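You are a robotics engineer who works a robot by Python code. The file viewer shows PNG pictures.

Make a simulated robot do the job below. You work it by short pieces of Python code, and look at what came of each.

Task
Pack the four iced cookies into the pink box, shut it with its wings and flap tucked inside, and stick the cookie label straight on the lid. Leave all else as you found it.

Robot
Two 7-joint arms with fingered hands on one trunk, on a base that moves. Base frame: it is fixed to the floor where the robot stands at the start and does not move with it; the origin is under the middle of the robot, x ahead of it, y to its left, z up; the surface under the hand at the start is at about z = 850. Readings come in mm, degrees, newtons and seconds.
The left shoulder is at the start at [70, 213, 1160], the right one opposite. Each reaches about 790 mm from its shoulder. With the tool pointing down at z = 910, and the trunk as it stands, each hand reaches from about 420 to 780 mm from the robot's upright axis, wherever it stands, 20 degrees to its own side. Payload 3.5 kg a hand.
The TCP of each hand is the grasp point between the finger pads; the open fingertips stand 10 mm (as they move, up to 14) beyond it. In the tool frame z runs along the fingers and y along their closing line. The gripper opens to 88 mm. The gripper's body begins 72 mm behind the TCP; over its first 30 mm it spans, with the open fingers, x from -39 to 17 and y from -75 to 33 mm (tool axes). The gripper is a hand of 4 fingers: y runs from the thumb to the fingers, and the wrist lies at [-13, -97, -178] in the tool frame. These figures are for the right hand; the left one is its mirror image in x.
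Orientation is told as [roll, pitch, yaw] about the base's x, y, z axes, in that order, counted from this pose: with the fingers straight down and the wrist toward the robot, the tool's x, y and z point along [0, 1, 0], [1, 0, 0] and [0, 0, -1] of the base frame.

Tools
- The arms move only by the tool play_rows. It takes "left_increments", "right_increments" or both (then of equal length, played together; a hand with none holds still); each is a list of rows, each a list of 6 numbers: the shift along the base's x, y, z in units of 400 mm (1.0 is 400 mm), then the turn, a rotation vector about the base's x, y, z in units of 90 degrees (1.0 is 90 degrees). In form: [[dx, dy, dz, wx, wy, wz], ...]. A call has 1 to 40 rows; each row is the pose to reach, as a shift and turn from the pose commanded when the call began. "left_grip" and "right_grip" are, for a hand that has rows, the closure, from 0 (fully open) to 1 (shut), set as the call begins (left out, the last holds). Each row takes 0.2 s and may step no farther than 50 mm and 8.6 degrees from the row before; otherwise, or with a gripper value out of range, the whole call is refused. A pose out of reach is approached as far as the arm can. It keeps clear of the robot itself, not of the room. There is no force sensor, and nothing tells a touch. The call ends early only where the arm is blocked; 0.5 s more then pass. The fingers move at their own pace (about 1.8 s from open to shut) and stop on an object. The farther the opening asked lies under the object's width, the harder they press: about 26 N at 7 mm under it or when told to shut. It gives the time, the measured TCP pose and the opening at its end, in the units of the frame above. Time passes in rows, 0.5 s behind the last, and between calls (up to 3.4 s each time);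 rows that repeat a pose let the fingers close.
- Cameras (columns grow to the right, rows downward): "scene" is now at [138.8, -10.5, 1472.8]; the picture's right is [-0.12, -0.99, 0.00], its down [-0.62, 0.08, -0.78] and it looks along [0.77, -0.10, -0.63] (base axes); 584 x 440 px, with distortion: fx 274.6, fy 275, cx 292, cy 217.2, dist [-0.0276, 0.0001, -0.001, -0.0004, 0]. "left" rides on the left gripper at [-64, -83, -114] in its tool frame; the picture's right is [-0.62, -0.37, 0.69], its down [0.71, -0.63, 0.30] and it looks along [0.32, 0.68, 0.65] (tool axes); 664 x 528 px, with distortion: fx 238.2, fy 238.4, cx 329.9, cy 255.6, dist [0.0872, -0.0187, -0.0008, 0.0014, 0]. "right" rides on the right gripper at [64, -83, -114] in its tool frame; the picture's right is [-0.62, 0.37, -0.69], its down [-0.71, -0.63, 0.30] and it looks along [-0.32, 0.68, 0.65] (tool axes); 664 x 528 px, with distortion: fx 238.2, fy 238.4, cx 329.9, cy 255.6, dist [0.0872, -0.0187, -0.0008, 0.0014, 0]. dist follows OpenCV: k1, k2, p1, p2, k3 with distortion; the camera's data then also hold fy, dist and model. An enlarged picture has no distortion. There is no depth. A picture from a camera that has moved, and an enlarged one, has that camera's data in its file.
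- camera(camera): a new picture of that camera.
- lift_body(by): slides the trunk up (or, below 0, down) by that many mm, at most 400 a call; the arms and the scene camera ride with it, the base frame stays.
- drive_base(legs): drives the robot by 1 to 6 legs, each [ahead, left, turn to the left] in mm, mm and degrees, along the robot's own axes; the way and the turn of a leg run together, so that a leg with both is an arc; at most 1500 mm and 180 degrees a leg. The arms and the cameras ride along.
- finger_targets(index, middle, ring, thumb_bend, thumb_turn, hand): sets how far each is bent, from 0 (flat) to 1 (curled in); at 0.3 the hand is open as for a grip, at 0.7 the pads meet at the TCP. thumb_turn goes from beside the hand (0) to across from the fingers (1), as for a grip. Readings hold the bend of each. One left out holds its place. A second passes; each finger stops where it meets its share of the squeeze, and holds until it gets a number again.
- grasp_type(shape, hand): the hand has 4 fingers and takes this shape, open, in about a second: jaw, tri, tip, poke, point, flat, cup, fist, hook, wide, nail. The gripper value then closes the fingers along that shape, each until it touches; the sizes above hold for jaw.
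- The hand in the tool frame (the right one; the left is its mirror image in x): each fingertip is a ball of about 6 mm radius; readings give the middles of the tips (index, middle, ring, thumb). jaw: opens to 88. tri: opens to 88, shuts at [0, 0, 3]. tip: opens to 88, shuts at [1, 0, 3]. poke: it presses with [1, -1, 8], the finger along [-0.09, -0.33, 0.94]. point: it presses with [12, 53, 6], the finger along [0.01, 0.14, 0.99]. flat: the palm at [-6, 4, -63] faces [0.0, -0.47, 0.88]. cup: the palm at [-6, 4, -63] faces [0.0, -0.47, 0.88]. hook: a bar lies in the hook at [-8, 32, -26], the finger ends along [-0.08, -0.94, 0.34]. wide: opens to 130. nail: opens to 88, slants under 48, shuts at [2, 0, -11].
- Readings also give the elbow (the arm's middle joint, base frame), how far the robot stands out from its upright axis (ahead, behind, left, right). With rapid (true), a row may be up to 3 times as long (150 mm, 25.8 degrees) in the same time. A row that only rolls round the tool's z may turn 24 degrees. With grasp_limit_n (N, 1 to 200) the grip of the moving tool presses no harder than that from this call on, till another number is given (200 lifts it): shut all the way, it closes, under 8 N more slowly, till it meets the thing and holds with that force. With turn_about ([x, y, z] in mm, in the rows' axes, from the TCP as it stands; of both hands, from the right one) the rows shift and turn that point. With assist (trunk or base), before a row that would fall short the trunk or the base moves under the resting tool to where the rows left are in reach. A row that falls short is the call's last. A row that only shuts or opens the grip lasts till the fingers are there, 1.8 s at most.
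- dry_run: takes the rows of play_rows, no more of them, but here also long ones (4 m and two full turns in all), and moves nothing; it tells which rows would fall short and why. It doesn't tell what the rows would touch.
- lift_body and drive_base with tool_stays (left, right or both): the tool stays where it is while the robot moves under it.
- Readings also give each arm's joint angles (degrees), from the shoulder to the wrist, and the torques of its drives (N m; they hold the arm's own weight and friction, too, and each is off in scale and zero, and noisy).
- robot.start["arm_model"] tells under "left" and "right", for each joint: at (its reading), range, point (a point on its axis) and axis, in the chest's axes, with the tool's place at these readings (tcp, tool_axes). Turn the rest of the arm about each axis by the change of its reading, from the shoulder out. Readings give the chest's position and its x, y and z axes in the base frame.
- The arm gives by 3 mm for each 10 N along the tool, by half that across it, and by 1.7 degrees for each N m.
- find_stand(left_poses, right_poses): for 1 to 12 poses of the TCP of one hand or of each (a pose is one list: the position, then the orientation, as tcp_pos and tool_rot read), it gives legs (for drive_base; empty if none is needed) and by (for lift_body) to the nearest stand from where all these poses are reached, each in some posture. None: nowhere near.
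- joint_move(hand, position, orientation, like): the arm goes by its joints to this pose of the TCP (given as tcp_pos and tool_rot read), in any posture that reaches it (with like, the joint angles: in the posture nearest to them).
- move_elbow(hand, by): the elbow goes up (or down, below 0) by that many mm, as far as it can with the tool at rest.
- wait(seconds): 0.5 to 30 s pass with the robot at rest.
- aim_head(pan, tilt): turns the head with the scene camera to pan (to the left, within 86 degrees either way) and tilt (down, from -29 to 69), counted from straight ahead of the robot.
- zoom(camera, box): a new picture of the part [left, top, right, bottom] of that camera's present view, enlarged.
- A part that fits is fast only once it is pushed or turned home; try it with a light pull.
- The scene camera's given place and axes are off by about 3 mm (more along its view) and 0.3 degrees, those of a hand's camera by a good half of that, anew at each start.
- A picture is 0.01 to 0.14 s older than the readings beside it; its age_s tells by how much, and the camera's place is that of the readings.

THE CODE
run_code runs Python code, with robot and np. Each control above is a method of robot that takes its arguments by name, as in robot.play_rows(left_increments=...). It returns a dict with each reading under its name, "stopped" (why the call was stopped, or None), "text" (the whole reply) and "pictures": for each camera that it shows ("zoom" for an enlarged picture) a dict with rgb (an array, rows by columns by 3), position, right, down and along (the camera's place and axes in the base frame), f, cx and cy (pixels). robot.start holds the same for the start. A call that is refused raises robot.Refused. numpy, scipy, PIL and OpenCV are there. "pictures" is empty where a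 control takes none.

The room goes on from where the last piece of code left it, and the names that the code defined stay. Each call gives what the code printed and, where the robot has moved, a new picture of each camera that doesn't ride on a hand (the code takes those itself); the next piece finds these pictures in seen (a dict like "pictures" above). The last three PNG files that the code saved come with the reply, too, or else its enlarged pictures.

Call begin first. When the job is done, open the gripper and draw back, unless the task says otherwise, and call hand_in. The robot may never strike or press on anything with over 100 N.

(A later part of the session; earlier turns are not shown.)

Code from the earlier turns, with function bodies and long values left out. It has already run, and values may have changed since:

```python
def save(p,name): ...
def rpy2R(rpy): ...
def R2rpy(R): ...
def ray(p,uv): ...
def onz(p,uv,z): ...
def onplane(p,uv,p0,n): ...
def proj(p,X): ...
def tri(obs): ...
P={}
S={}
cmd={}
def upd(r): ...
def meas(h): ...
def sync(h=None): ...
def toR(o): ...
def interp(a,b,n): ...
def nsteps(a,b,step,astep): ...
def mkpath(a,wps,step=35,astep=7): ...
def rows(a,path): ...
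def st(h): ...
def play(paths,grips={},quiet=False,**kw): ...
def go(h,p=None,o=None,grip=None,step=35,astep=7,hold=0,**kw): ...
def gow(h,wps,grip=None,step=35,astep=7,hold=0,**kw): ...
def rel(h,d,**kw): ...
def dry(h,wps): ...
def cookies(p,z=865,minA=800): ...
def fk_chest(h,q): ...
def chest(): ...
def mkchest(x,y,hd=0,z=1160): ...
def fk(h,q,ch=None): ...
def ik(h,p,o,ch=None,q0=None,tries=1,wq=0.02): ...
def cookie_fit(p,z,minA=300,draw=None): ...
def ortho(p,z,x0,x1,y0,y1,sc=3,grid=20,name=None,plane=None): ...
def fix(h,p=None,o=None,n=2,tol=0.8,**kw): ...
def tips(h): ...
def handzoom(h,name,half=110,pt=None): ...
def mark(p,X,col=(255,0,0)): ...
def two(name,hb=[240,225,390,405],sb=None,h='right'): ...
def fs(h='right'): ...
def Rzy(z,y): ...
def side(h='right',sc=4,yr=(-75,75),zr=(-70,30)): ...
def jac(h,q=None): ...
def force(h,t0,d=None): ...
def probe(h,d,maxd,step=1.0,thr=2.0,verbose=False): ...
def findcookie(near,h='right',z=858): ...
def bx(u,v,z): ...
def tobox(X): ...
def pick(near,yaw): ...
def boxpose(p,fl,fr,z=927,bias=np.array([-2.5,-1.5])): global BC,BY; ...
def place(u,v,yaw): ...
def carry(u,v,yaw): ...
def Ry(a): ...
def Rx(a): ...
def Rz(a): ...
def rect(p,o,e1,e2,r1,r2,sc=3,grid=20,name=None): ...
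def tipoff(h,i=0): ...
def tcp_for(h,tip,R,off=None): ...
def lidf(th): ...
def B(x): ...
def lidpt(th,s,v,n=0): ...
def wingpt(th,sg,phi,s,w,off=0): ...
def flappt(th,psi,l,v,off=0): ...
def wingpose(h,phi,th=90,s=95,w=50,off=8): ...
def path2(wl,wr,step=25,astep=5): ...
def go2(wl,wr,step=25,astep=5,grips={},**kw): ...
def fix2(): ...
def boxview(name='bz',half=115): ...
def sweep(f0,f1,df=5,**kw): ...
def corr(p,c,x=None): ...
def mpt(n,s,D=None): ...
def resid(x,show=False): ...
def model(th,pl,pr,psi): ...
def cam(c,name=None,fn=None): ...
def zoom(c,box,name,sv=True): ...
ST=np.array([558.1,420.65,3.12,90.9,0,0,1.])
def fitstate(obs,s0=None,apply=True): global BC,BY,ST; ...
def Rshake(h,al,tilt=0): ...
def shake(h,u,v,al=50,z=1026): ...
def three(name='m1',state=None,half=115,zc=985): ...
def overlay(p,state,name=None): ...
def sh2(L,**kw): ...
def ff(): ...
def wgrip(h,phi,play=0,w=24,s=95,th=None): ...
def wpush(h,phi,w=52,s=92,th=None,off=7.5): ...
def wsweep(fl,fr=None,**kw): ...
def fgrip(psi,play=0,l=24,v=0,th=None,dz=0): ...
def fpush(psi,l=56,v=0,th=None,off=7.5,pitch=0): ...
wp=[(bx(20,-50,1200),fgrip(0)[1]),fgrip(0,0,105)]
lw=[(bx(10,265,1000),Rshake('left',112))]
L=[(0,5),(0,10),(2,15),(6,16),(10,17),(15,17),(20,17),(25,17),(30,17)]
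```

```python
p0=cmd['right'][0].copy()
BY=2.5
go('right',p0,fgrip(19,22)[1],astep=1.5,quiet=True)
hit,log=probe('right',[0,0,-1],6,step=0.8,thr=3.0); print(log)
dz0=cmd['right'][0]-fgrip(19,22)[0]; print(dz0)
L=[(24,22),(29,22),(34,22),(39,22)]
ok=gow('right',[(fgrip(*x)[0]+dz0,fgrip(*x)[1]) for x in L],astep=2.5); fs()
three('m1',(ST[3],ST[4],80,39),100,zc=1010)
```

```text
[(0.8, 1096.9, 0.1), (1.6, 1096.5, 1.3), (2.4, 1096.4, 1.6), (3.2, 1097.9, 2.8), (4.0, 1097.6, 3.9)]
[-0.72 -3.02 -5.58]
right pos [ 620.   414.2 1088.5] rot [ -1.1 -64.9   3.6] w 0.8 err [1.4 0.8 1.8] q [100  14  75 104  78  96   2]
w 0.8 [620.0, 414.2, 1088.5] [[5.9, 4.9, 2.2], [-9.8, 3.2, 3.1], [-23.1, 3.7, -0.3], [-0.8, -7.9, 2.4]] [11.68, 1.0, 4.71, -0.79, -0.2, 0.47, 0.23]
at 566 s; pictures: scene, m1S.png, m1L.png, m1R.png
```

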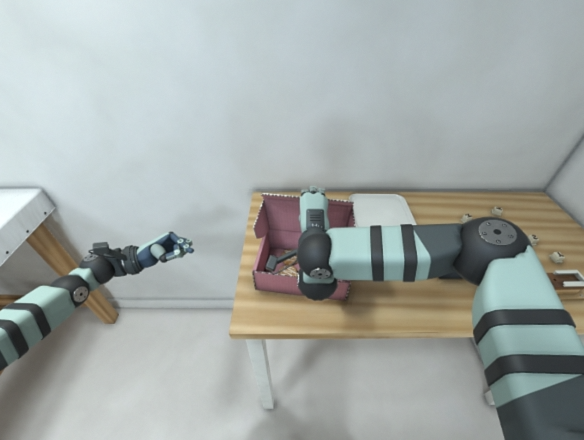

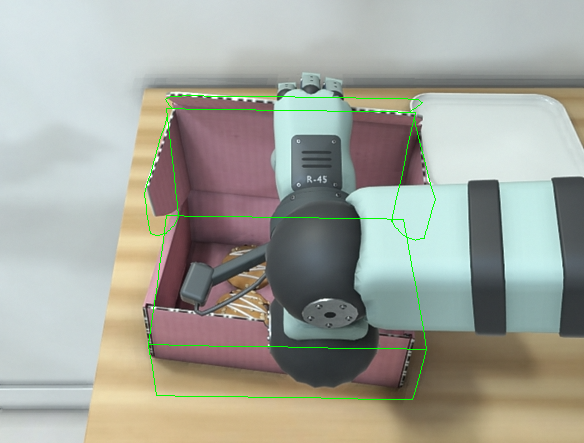

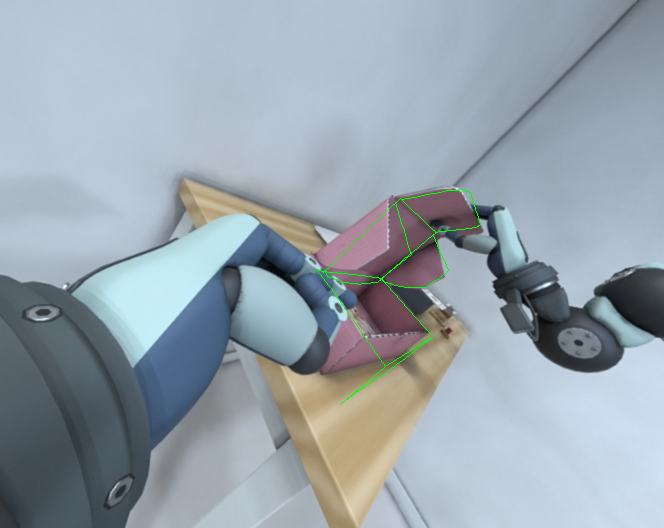

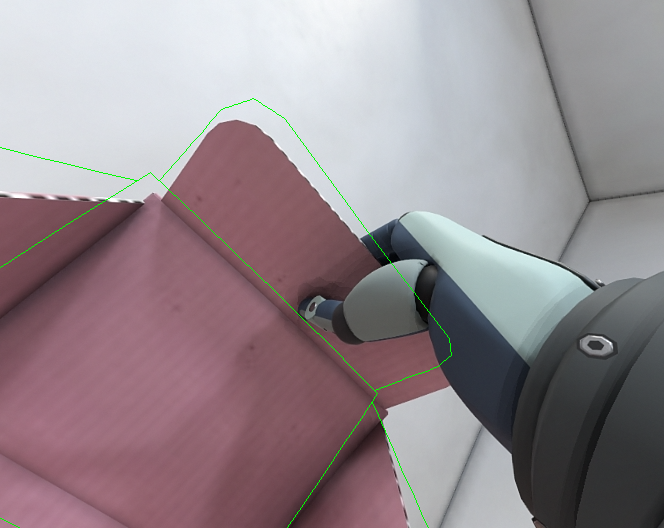

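```python
fitstate({'S':dict(FL=(145,306),FR=(416,336),FLb=(152,358),FRb=(404,388),wL=(146,175),wL2=(152,210),fM=(292,99)),'L':dict(FL=(364,335),FLb=(322,373),FR=(430,331),lidL=(392,196),wL=(389,250),wR=(446,266),BL=(315,254)),'R':dict(lidL=(154,193),lidR=(387,412))},s0=[590,410,-6,80,78,81,30])
print('TCP in box',tobox(meas('right')[0]),meas('right')[0][2],' flap pt',flappt(ST[3],ST[6],24,0))
p0=cmd['right'][0].copy()
go('right',p0+[2,0,4],Rz(3)@rpy2R([0,-38,0]),astep=2.5)
play({'right':[cmd['right']]*7},{'right':0.2},grasp_limit_n=200)
three('m1',ST[3:],100,zc=1010)
```

```text
state x,y,yaw,lid,wingL,wingR,flap [597.4 413.5  -4.4  77.4  74.4 109.5  31.8] res [ 1.7  1.8  2.3  1.5  7.2  3.4  2.4  2.8  2.6  5.   1.3  5.  16.6  7.9  3.6  2.3]
TCP in box [22.5  2.4] 1088.5  flap pt [  24.56    0.   1088.85]
right pos [ 622.4  413.4 1092. ] rot [ -0.2 -38.1   3.4] w 0.0 err [ 1.8 -0.   1.3] q [109  18  83 102  75  57 -10]
right pos [ 622.7  413.5 1092.2] rot [ -0.1 -38.1   3.3] w 70.7 err [2.1 0.1 1.5] q [109  18  83 102  75  58 -10]
at 572 s; pictures: scene, m1S.png, m1L.png, m1R.png
```

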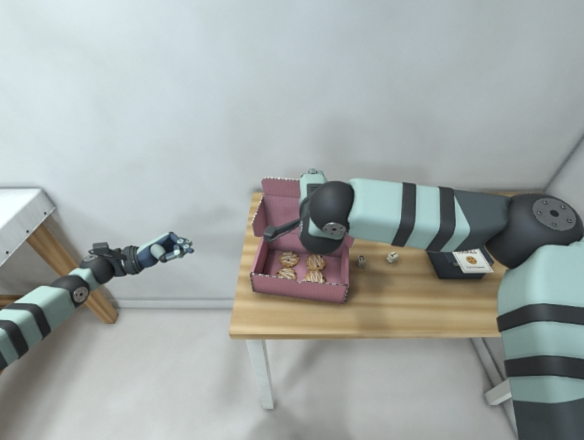

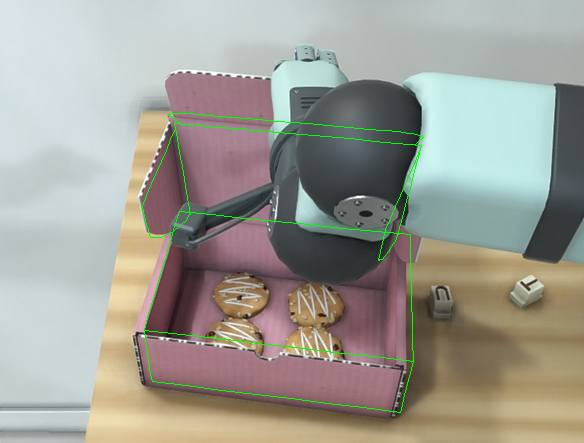

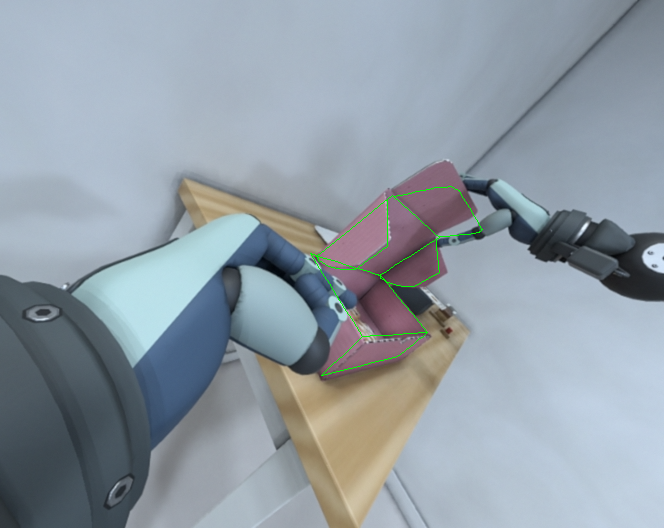

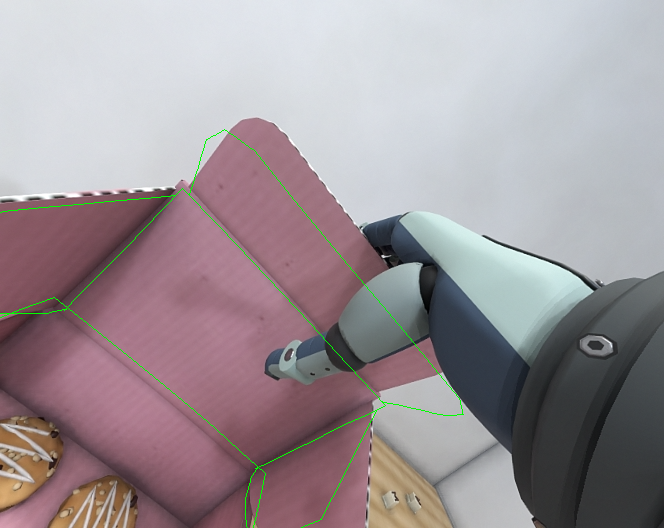

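```python
p0,R=cmd['right']
assert gow('right',[(p0+[-15,0,25],Rz(3)@rpy2R([0,-25,0])),(p0+[-40,0,85],None),([540,270,1190],None)],step=15,astep=3)
upd(robot.grasp_type(shape='jaw',hand='left'))
three('m1',None,90,zc=1000)
```

```text
right pos [ 541.4  270.  1190.4] rot [ -0.5 -25.2   3.5] w 71.2 err [1.4 0.  0.4] q [148  42  67 121  69  16 -13]
at 578 s; pictures: scene, m1S.png, m1L.png, m1R.png
```

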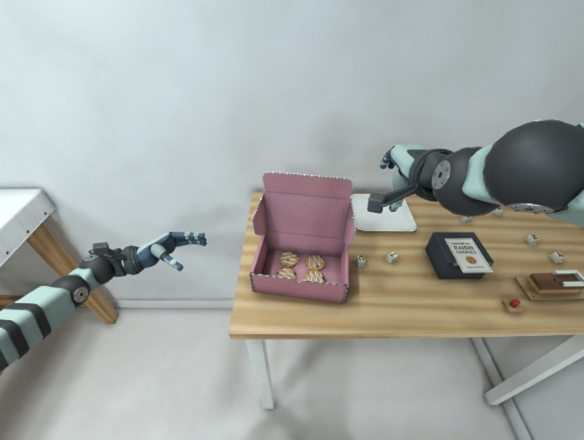

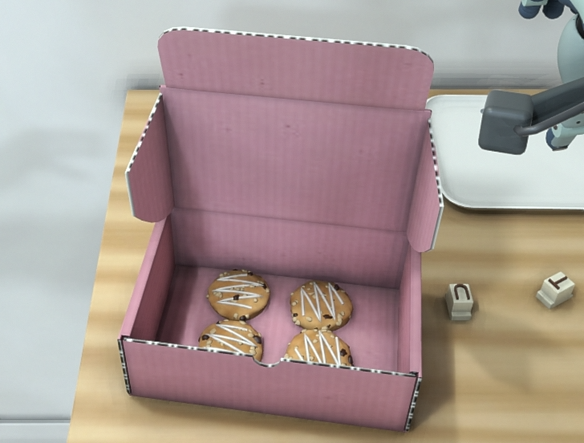

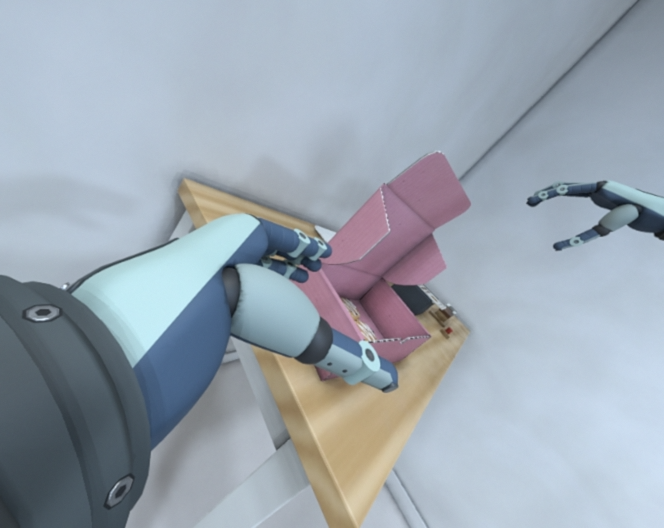

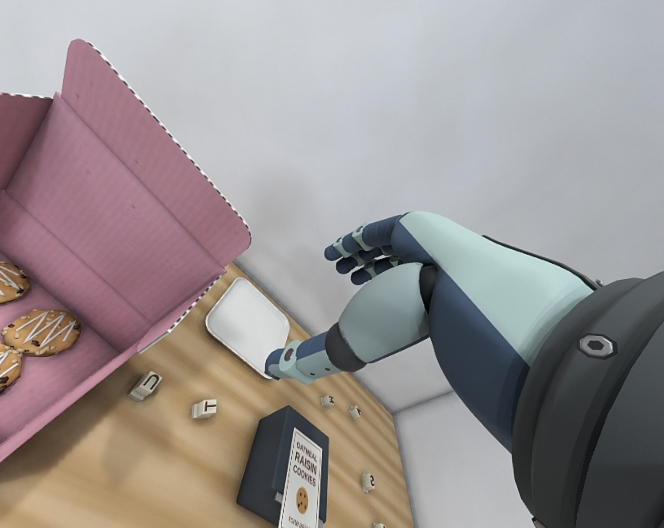

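```python
fitstate({'S':dict(FL=(119,337),FR=(419,375),FLb=(128,394),FRb=(408,430),lidL=(160,87),lidR=(431,111),wL=(127,171),wL2=(134,213),wR=(442,205),wR2=(433,247),fM=(297,38)),'L':dict(FR=(429,337),lidL=(385,184),wL=(388,229),wR=(446,263)),'R':dict(lidL=(56,93),lidR=(226,269),wR=(168,333),wR2=(139,352))},s0=[595,420,-4.4,86,78,81,12])
def lwall(u=-45,z=915,v=112): return bx(u,v,z), Rz(BY)@Ry(-20)@rpy2R([0,-12,-90])
lw=[(bx(-70,220,1010),Rz(BY)@Ry(-10)@rpy2R([0,-45,-90])),lwall(-62,965)]
dry('left',lw+[lwall()])
for x in lw+[lwall()]:
    q,e=ik('left',*x); print(q.round(0),round(e,1),[x.round(0) for x in fk('left',q)[2][3::2]])
```

```text
state x,y,yaw,lid,wingL,wingR,flap [591.2 419.7  -5.   87.3  77.2  78.6  14.7] res [0.7 0.7 1.2 2.  2.7 1.4 0.9 2.1 0.8 1.5 1.8 2.3 2.4 2.  8.  4.  1.  2.9 0.3]
every row is in reach
left fingertips at the last pose, as now bent (base frame): [[546.0, 490.0, 921.0], [559.0, 489.0, 925.0], [571.0, 489.0, 932.0], [565.0, 582.0, 905.0]]
[ 79.  42.  78.  46. -48. -91. -72.] 0.0 [array([ 287.,  817., 1107.]), array([ 560.,  838., 1069.])]
[ 114.   39.   49.   92.    8.  -35. -121.] 0.0 [array([ 284.,  812., 1240.]), array([ 510.,  672., 1114.])]
[ 108.   34.   43.   85.   -1.  -35. -120.] 0.0 [array([ 306.,  791., 1218.]), array([ 527.,  670., 1064.])]
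at 578 s; pictures: scene
```

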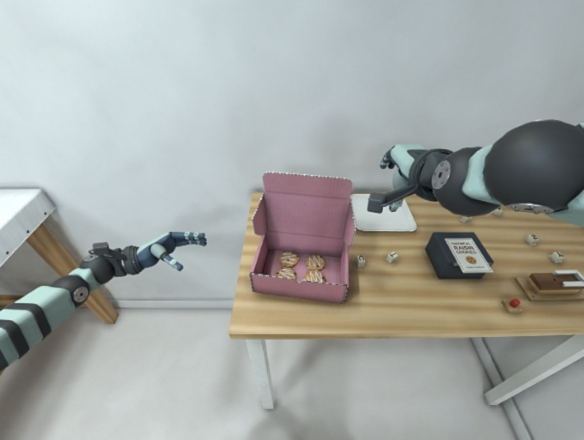

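```python
def lwall(u=-42,z=912,v=112): return bx(u,v,z), Rz(BY)@Ry(-16)@rpy2R([0,-12,-90])
assert gow('left',[lw[0],lwall(-52,965)],step=20,astep=5,grip=0.55); fix('left',n=1)
assert go('left',*lwall(),step=6); fix('left',n=1)
print(tobox(tips('left')),tips('left')[:,2])
three('m1',ST[3:],90,zc=1000)
```

```text
left pos [551.4 537.  965.3] rot [ 16.6 -11.5 -98.4] w 40.2 err [2.1 1.2 0.3] q [ 120   28   28   86  -16  -40 -103]
left pos [548.5 534.1 966.4] rot [ 16.  -11.6 -98.4] w 40.2 err [-0.8 -1.7  1.4] q [ 120   28   29   86  -16  -40 -103]
left pos [557.  533.8 912.9] rot [ 15.9 -11.7 -98.4] w 40.2 err [-2.2 -1.2  0.9] q [ 112   26   28   81  -19  -38 -105]
left pos [559.8 534.1 912.5] rot [ 16.2 -11.6 -98.4] w 40.2 err [ 0.6 -0.9  0.5] q [ 111   26   28   80  -19  -38 -106]
[[-46.7  84.5]
 [-33.7  85.2]
 [-20.6  84.9]
 [-39.1 137.3]] [912.56 918.02 923.73 905.32]
at 588 s; pictures: scene, m1S.png, m1L.png, m1R.png
```

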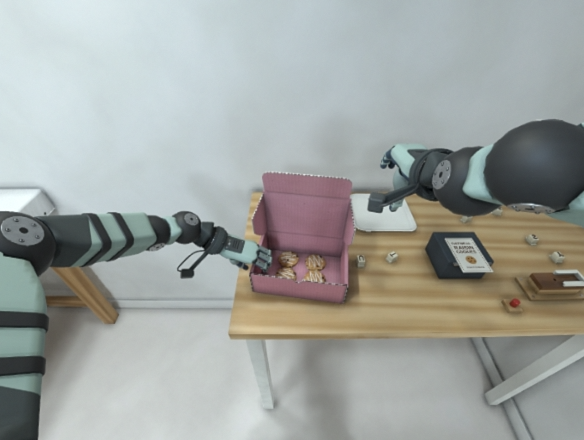

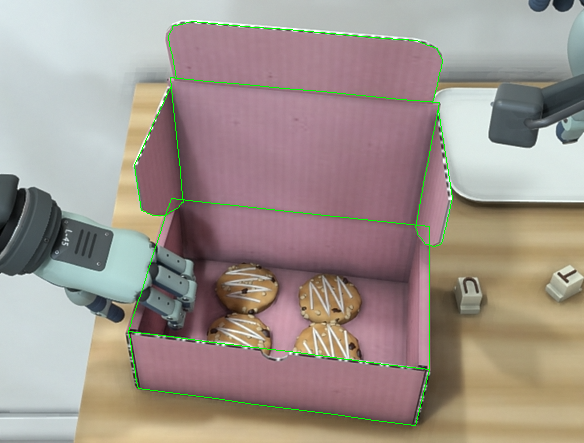

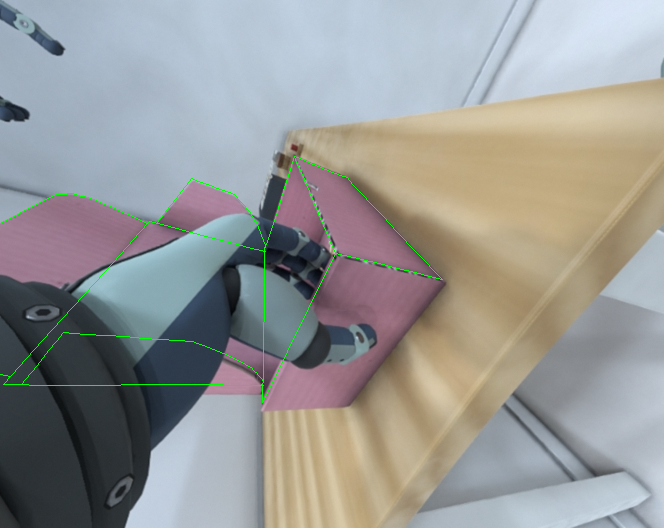

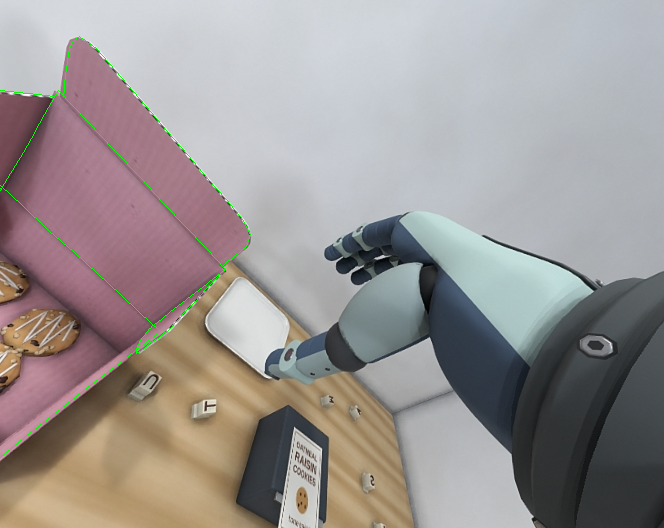

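```python
def lwall(u=-42,z=912,v=112): return bx(u,v,z), Rz(BY)@Ry(-16)@rpy2R([0,0,-90])
assert go('left',*lwall(),astep=3)
play({'left':[cmd['left']]*6},{'left':1},grasp_limit_n=10); fs('left')
BC=np.array([550,418.,0]); BY=3.0
assert go('left',*lwall(),step=3,astep=0.8)
three('m1',ST[3:],90,zc=1000)
```

```text
left pos [558.5 533.4 911.6] rot [ 16.    0.  -94.9] w 40.2 err [-0.7 -1.6 -0.4] q [ 119   19   24   86  -11  -30 -103]
left pos [559.  534.5 911.4] rot [ 16.    0.  -94.9] w 3.9 err [-0.2 -0.5 -0.6] q [ 119   19   24   86  -11  -30 -104]
w 3.9 [559.0, 534.5, 911.4] [[-5.5, 6.4, 3.2], [9.8, 6.0, 3.3], [23.4, 7.4, -0.2], [0.2, -10.0, 3.3]] [16.2, -1.47, 5.05, -4.23, -0.7, 0.05, 0.1]
left pos [503.1 527.4 912.1] rot [ 16.1   0.1 -87.2] w 4.5 err [ 0.9 -0.2  0.1] q [ 126   23   23  106   -7  -13 -101]
at 596 s; pictures: scene, m1S.png, m1L.png, m1R.png
```

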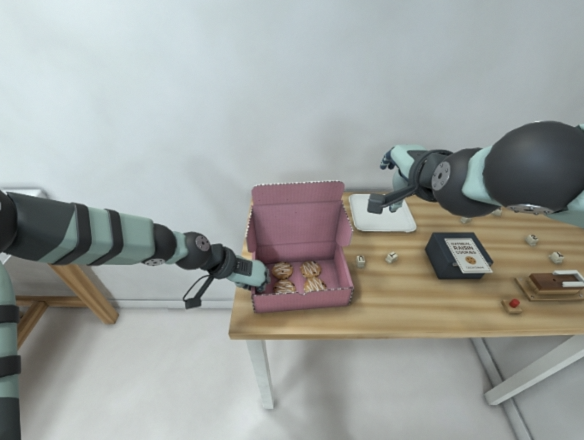

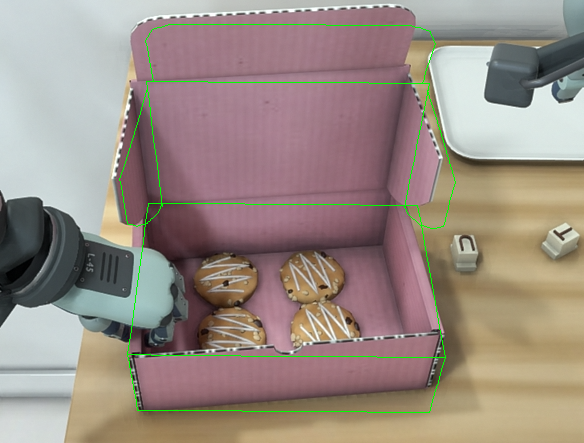

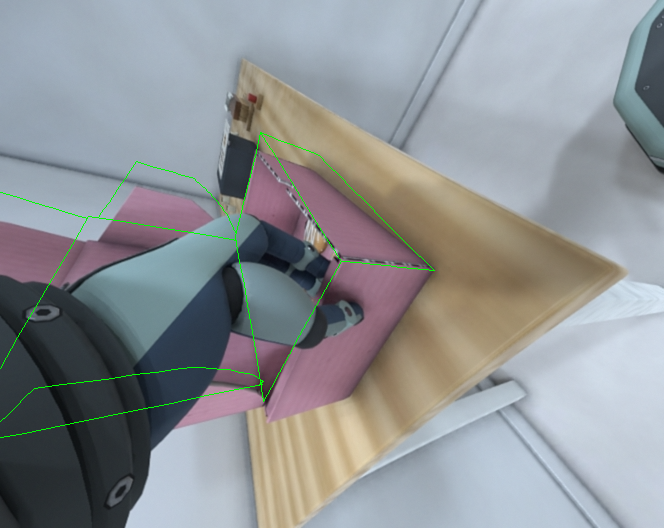

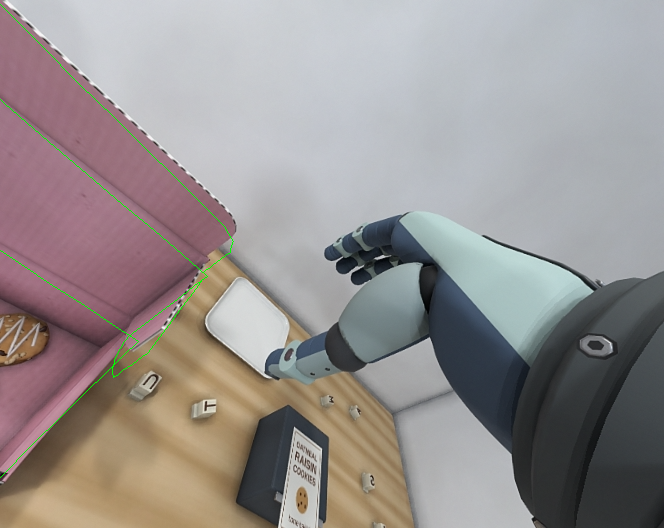

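```python
fitstate({'S':dict(FL=(130,356),FR=(441,333),FLb=(139,409),FRb=(429,386),lidL=(130,83),lidR=(409,68),wL=(113,180),wL2=(122,221),wR=(442,158),wR2=(434,202),fM=(273,12)),'L':dict(FL=(341,259),FLb=(433,268),BL=(267,420),BLb=(351,397),wR=(137,187)),'R':dict(lidR=(208,258),wR=(167,331))},s0=[555,422,8,87,78,79,14])
p0,R=cmd['left']
go('left',p0,Rz(-4)@R,astep=0.7,grip=1,grasp_limit_n=18)
hit,log=probe('left',[0,0,-1],6,step=0.8,thr=5.0); print(log); fs('left')
three('m1',ST[3:],90,zc=1000)
```

```text
state x,y,yaw,lid,wingL,wingR,flap [560.4 424.7   8.7  87.2  78.5  75.4  12.4] res [1.  1.9 0.8 2.7 1.5 2.4 0.6 2.1 2.1 0.4 1.1 0.9 0.2 0.9 2.4 3.5 1.5 2.6]
left pos [503.6 527.2 912.2] rot [ 16.3   0.3 -90.9] w 3.2 err [ 1.4 -0.4  0.2] q [ 126   22   23  104   -8  -17 -103]
[(0.8, 912.4, 2.9), (1.6, 912.3, 5.0)]
w 4.3 [502.6, 527.3, 912.3] [[-4.8, 7.2, 2.7], [8.0, 6.5, 2.8], [22.8, 4.8, -1.1], [-0.5, -10.5, 2.8]] [12.49, -1.35, 3.21, -3.19, -0.16, -0.12, 0.0]
at 599 s; pictures: scene, m1S.png, m1L.png, m1R.png
```

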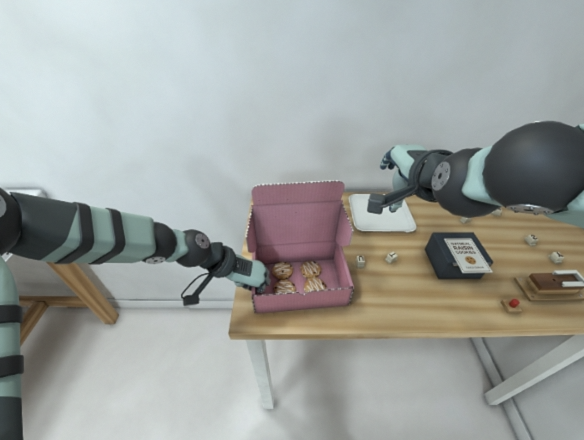

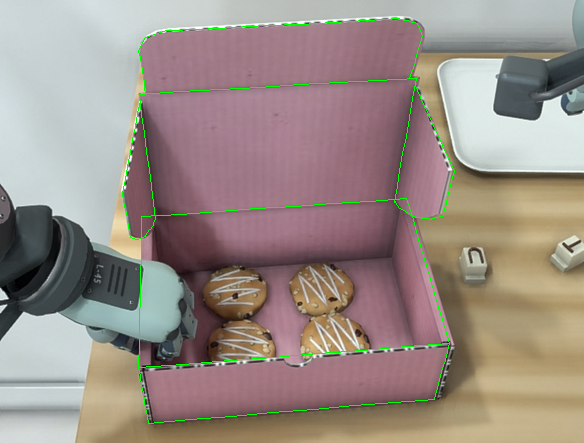

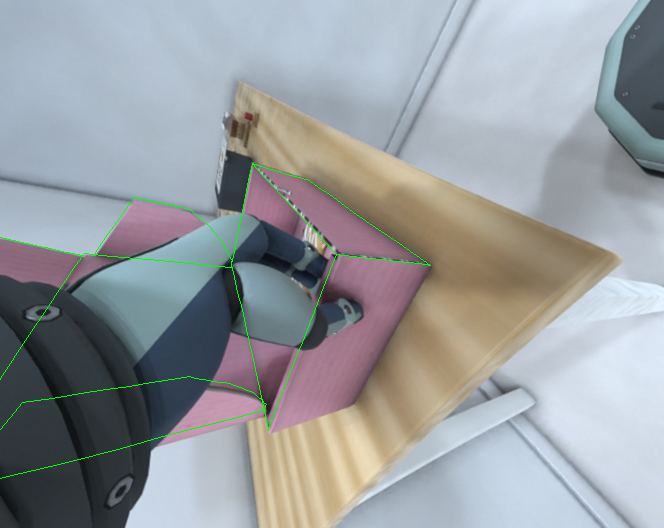

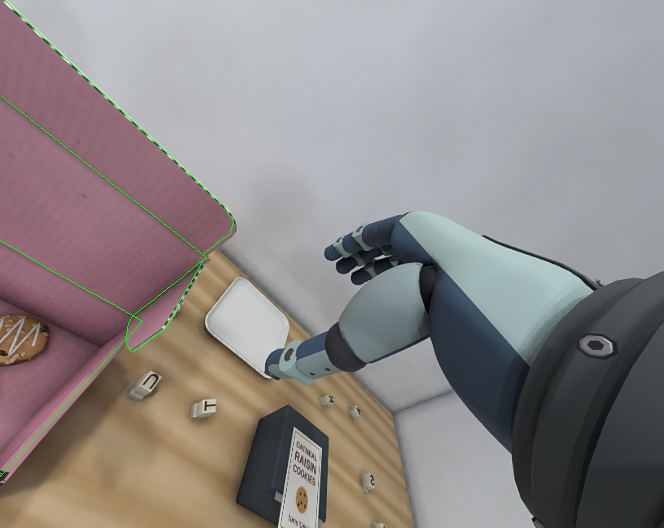

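```python
upd(robot.finger_targets(index=0.15,middle=0.15,ring=0.15,thumb_bend=0.1,thumb_turn=0.1,hand='right'))
upd(robot.wait(seconds=3.5)); fs()
def Rpalm(al): return Rz(BY)@rpy2R([0,-(90-al),0])
def fedge(psi,th,al,v=0,up=0):
    R=Rpalm(al); ps=psi+90-th
    if ps<=90-(al-35): return tcp_for('right',B(flappt(th,psi,71,v,0))+[0,0,up],R,[-9,50,-21]),R
    return tcp_for('right',B(flappt(th,psi,47,v,7.5))+[0,0,up],R,[-9,69,-5]),R
FP=[(13,87,38),(18,89,38),(24,91,38),(30,93,39),(38,93,41),(46,93,44),(54,93,48),(62,93,52),(70,93,55),(78,93,57),(86,93,59),(94,93,60),(103,93,60)]
wp=[(fedge(*FP[0],up=45)[0]+[-30,-60,0],Rpalm(45)),fedge(*FP[0],up=12)]
dry('right',wp+[fedge(*x) for x in FP])
```

```text
w 130.1 [540.5, 271.4, 1191.5] [[7.9, 65.6, -6.5], [-9.1, 71.1, -1.8], [-25.1, 67.3, -6.5], [88.0, -41.1, -63.2]] [7.95, -2.54, 4.38, -3.27, -0.36, 0.52, 0.11]
every row is in reach
right fingertips at the last pose, as now bent (base frame): [[587.0, 446.0, 1074.0], [597.0, 431.0, 1074.0], [593.0, 414.0, 1076.0], [456.0, 507.0, 1070.0]]
at 604 s; pictures: scene
```

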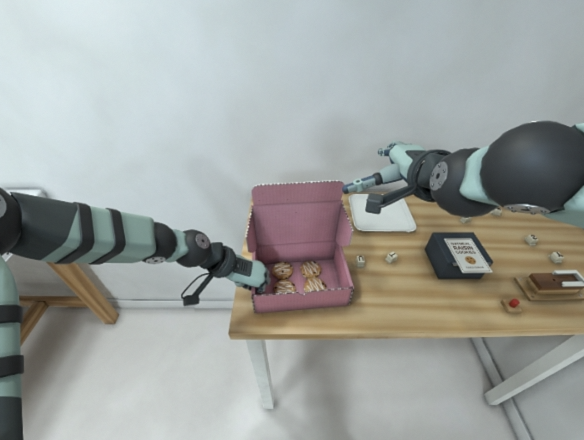

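```python
assert gow('right',wp,step=15,astep=4); fix('right',n=1)
hit,log=probe('right',[0,0,-1],22,step=1.5,thr=1.5); print(log)
dzf=cmd['right'][0]-fedge(*FP[0])[0]; print(dzf)
three('m1',ST[3:],90,zc=1010)
```

```text
right pos [ 590.   438.9 1104.8] rot [ -0.5 -52.2   9.1] w 130.6 err [-0.3  0.6  1.9] q [128  -1  54 111  74  62  28]
right pos [ 590.   438.4 1102.9] rot [ -0.5 -52.1   9. ] w 130.9 err [-0.3  0.1 -0. ] q [128   0  54 112  75  62  28]
[(1.5, 1099.2, -0.0), (3.0, 1100.1, 0.0), (4.5, 1098.8, 0.0), (6.0, 1095.4, 0.1), (7.5, 1095.8, 0.8), (9.0, 1094.3, 0.7), (10.5, 1092.1, 0.8), (12.0, 1090.6, 0.2), (13.5, 1089.6, 0.8), (15.0, 1088.5, 3.2)]
[ 0.  0. -3.]
at 614 s; pictures: scene, m1S.png, m1L.png, m1R.png
```

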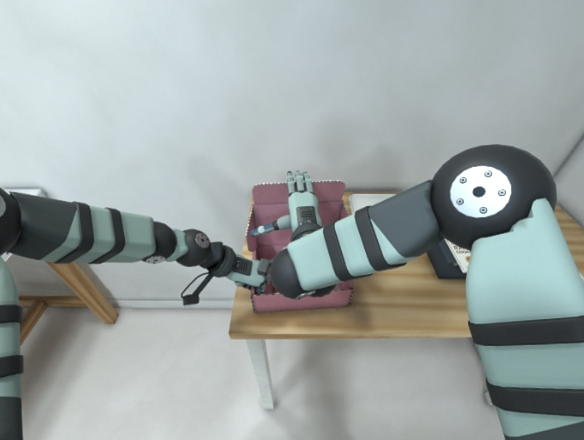

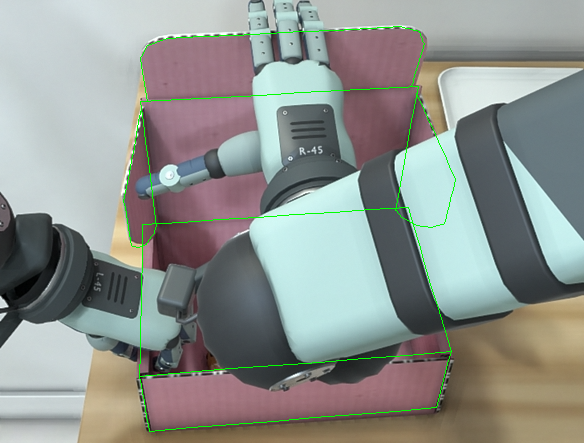

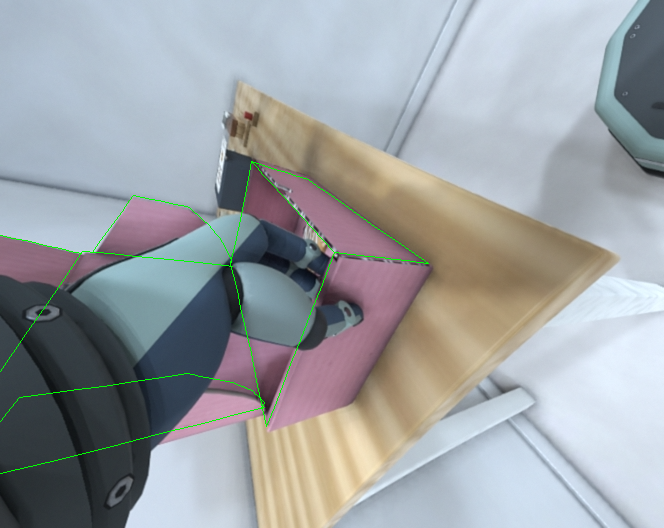

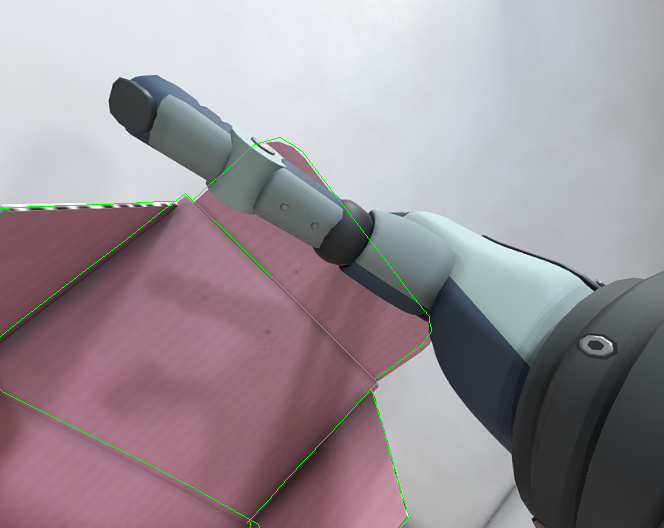

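```python
t0=np.array(S['right_joint torques'])
for x in FP[1:6]:
    p,R=fedge(*x); assert go('right',p+dzf,R,step=2.5,astep=1.5,quiet=True); print(x,force('right',t0),S['right_bend'][:3])
three('m1',(93,78,76,46),90,zc=1010)
```

```text
(18, 89, 38) [ 0.29  0.45 -2.57] [0.07, 0.15, 0.15]
(24, 91, 38) [-1.53 -0.35 -0.26] [0.06, 0.15, 0.14]
(30, 93, 39) [-0.43 -0.27  1.31] [0.03, 0.15, 0.15]
(38, 93, 41) [ 0.2  -0.77  5.6 ] [0.03, 0.15, 0.11]
(46, 93, 44) [-3.71 -1.22  7.53] [0.03, 0.15, 0.12]
at 619 s; pictures: scene, m1S.png, m1L.png, m1R.png
```

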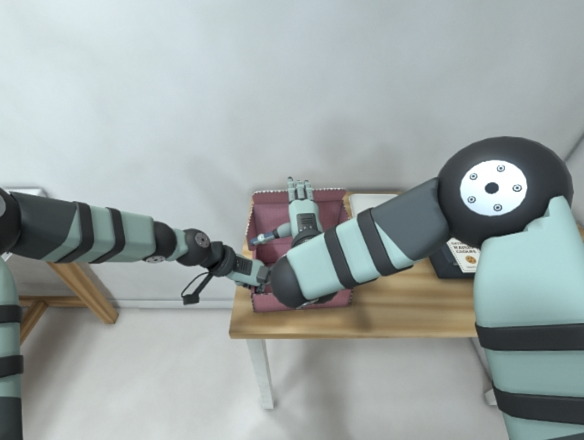

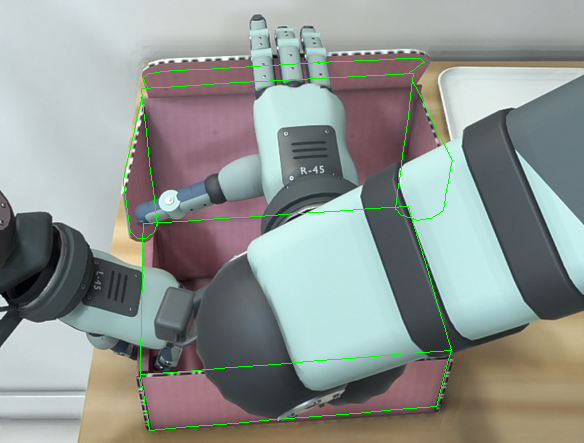

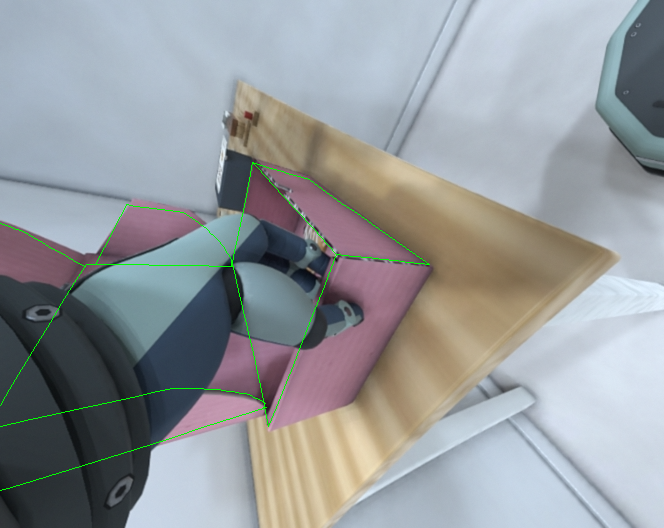

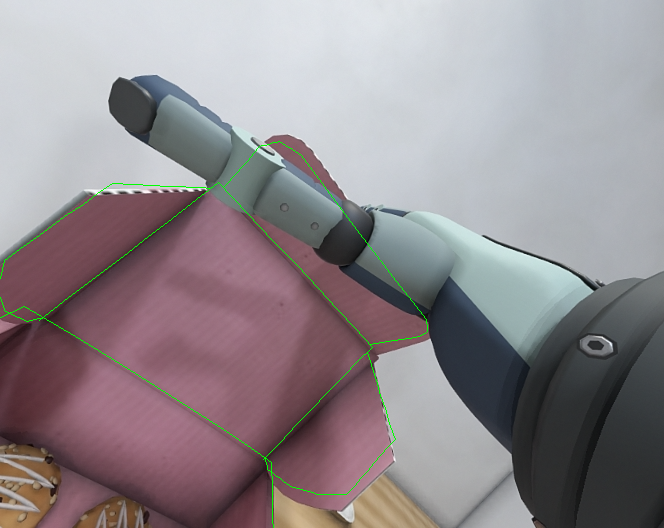

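```python
for x in FP[6:10]:
    p,R=fedge(*x); assert go('right',p+dzf,R,step=3,astep=1.5,quiet=True); print(x,force('right',t0),S['right_bend'][:3],S['right_joint torques'])
three('m1',(90,78,76,72),90,zc=1010)
```

```text
(54, 93, 48) [-2.22 -1.13  6.04] [0.03, 0.15, 0.14] [6.17, 2.36, 1.46, -0.91, -0.3, -0.75, 0.29]
(62, 93, 52) [-1.88  0.32  3.68] [0.03, 0.15, 0.19] [7.41, 2.62, 1.31, -1.51, 0.22, -0.54, 0.27]
(70, 93, 55) [-1.82 -1.49  3.23] [0.03, 0.15, 0.19] [7.25, 2.05, 2.09, -1.62, -0.07, -0.19, 0.22]
(78, 93, 57) [ 0.33 -0.6   2.11] [0.03, 0.15, 0.19] [7.76, 2.3, 2.22, -1.26, 0.01, -0.23, 0.19]
at 624 s; pictures: scene, m1S.png, m1L.png, m1R.png
```

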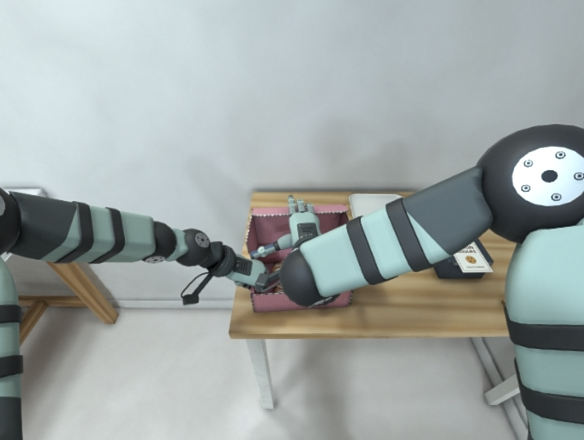

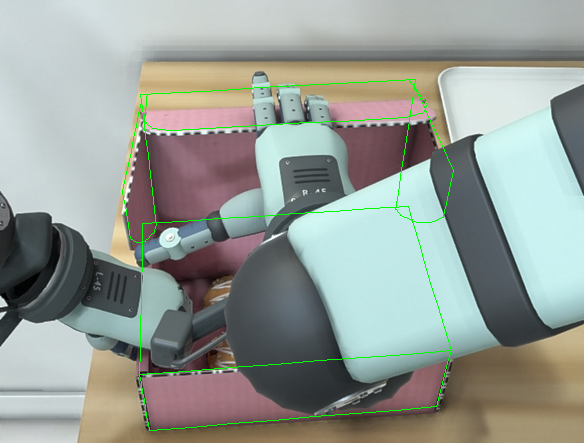

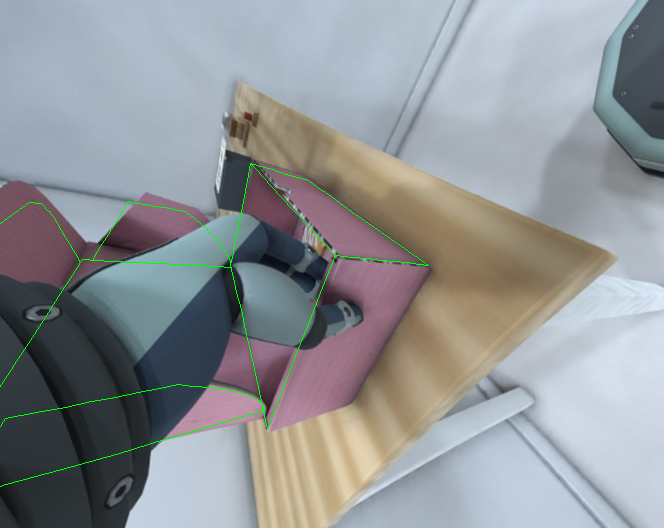

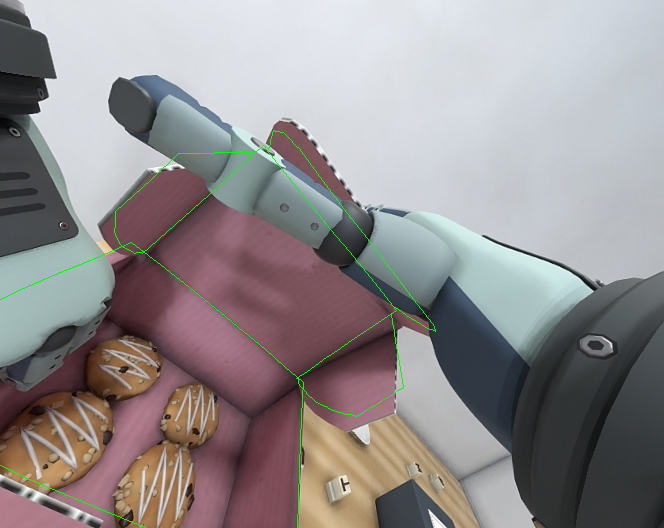

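```python
fitstate({'S':dict(FL=(138,376),FR=(452,352),FLb=(147,431),FRb=(440,407),fL=(172,132),fR=(411,122),lidR=(428,102),lidL=(140,115)),'L':dict(FL=(335,256),FLb=(429,265),wR=(146,192)),'R':dict(wR=(394,413),wR2=(349,431),wL=(150,168))},s0=[560.4,424.7,8.7,80,78,76,55])
overlay(P['S'],ST[3:],'o1');overlay(P['L'],ST[3:],'o2');overlay(P['R'],ST[3:],'o3');
print(tobox(tips('right')),tips('right')[:,2], flappt(ST[3],ST[6],71,0),flappt(ST[3],ST[6],0,0))
```

```text
state x,y,yaw,lid,wingL,wingR,flap [559.9 424.2   8.3  81.3  78.9  79.7  51.8] res [1.4 0.9 1.7 3.4 1.  2.  4.  0.5 0.6 0.5 4.2 2.  2.3 1.8]
[[ 37.7  17.2]
 [ 39.4   0.8]
 [ 32.6 -19.6]
 [-87.9  96.6]] [1107.36 1093.45 1089.22 1079.86] [ -10.6     0.   1108.58] [  51.15    0.   1073.55]
at 624 s; pictures: o1.png, o2.png, o3.png
```

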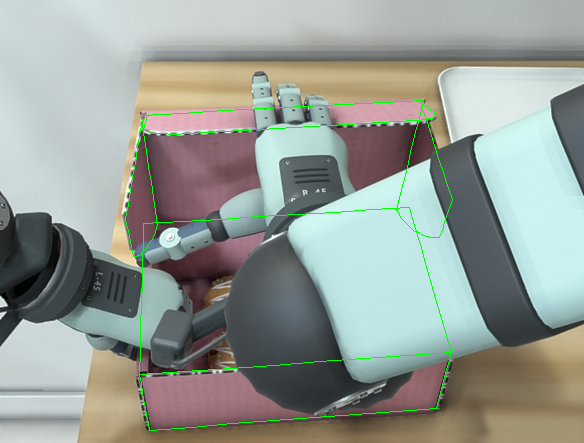

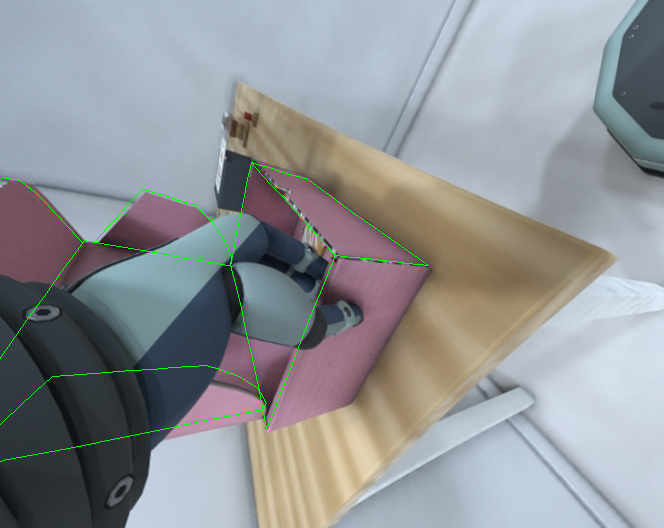

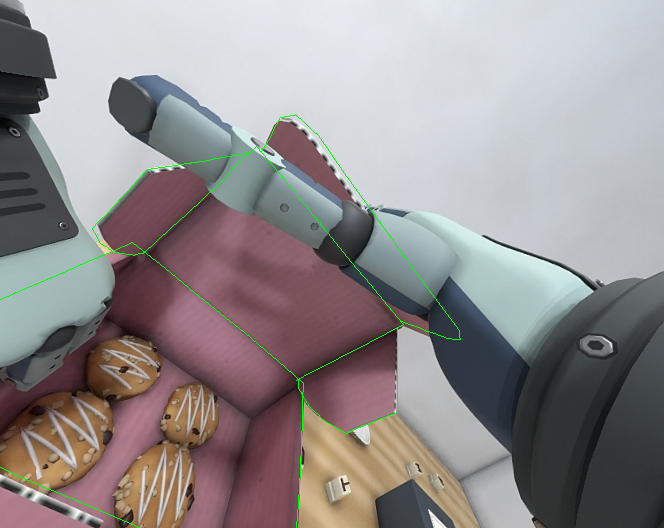

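```python
t1=np.array(S['right_joint torques'])
for i in range(5):
    rel('right',[0,0,8],step=4,quiet=True); print(force('right',t1),S['right_joint torques'])
rel('right',[0,0,25],step=8)
upd(robot.finger_targets(index=0.0,middle=0.0,ring=0.0,thumb_bend=0.25,thumb_turn=0.97,hand='right'))
upd(robot.wait(seconds=3)); fs()
three('m1',ST[3:],90,zc=1010)
```

```text
[ 1.35  0.51 -3.61] [9.44, 3.28, 2.89, -1.83, 0.23, 0.19, 0.11]
[-0.79  0.15 -4.12] [9.31, 2.47, 2.93, -2.64, 0.46, 0.49, 0.14]
[-0.02  0.24 -4.34] [9.79, 3.28, 2.99, -2.51, 0.33, 0.44, 0.1]
[-1.48 -0.21 -3.87] [9.56, 3.25, 2.97, -2.93, 0.32, 0.49, 0.08]
[-0.33  0.23 -4.26] [9.59, 3.24, 2.97, -2.59, 0.34, 0.48, 0.08]
right pos [ 541.3  430.6 1113.6] rot [  0.1 -32.9   8.6] w 136.3 err [ 0.  -0.2 -1. ] q [142   6  59 119  64  33  17]
w 121.8 [541.5, 430.6, 1113.4] [[9.5, 80.9, -20.5], [-8.9, 89.2, -15.4], [-27.4, 81.7, -19.3], [3.9, -53.8, 0.0]] [9.44, 2.82, 3.05, -3.26, 0.36, 0.57, 0.1]
at 633 s; pictures: scene, m1S.png, m1L.png, m1R.png
```

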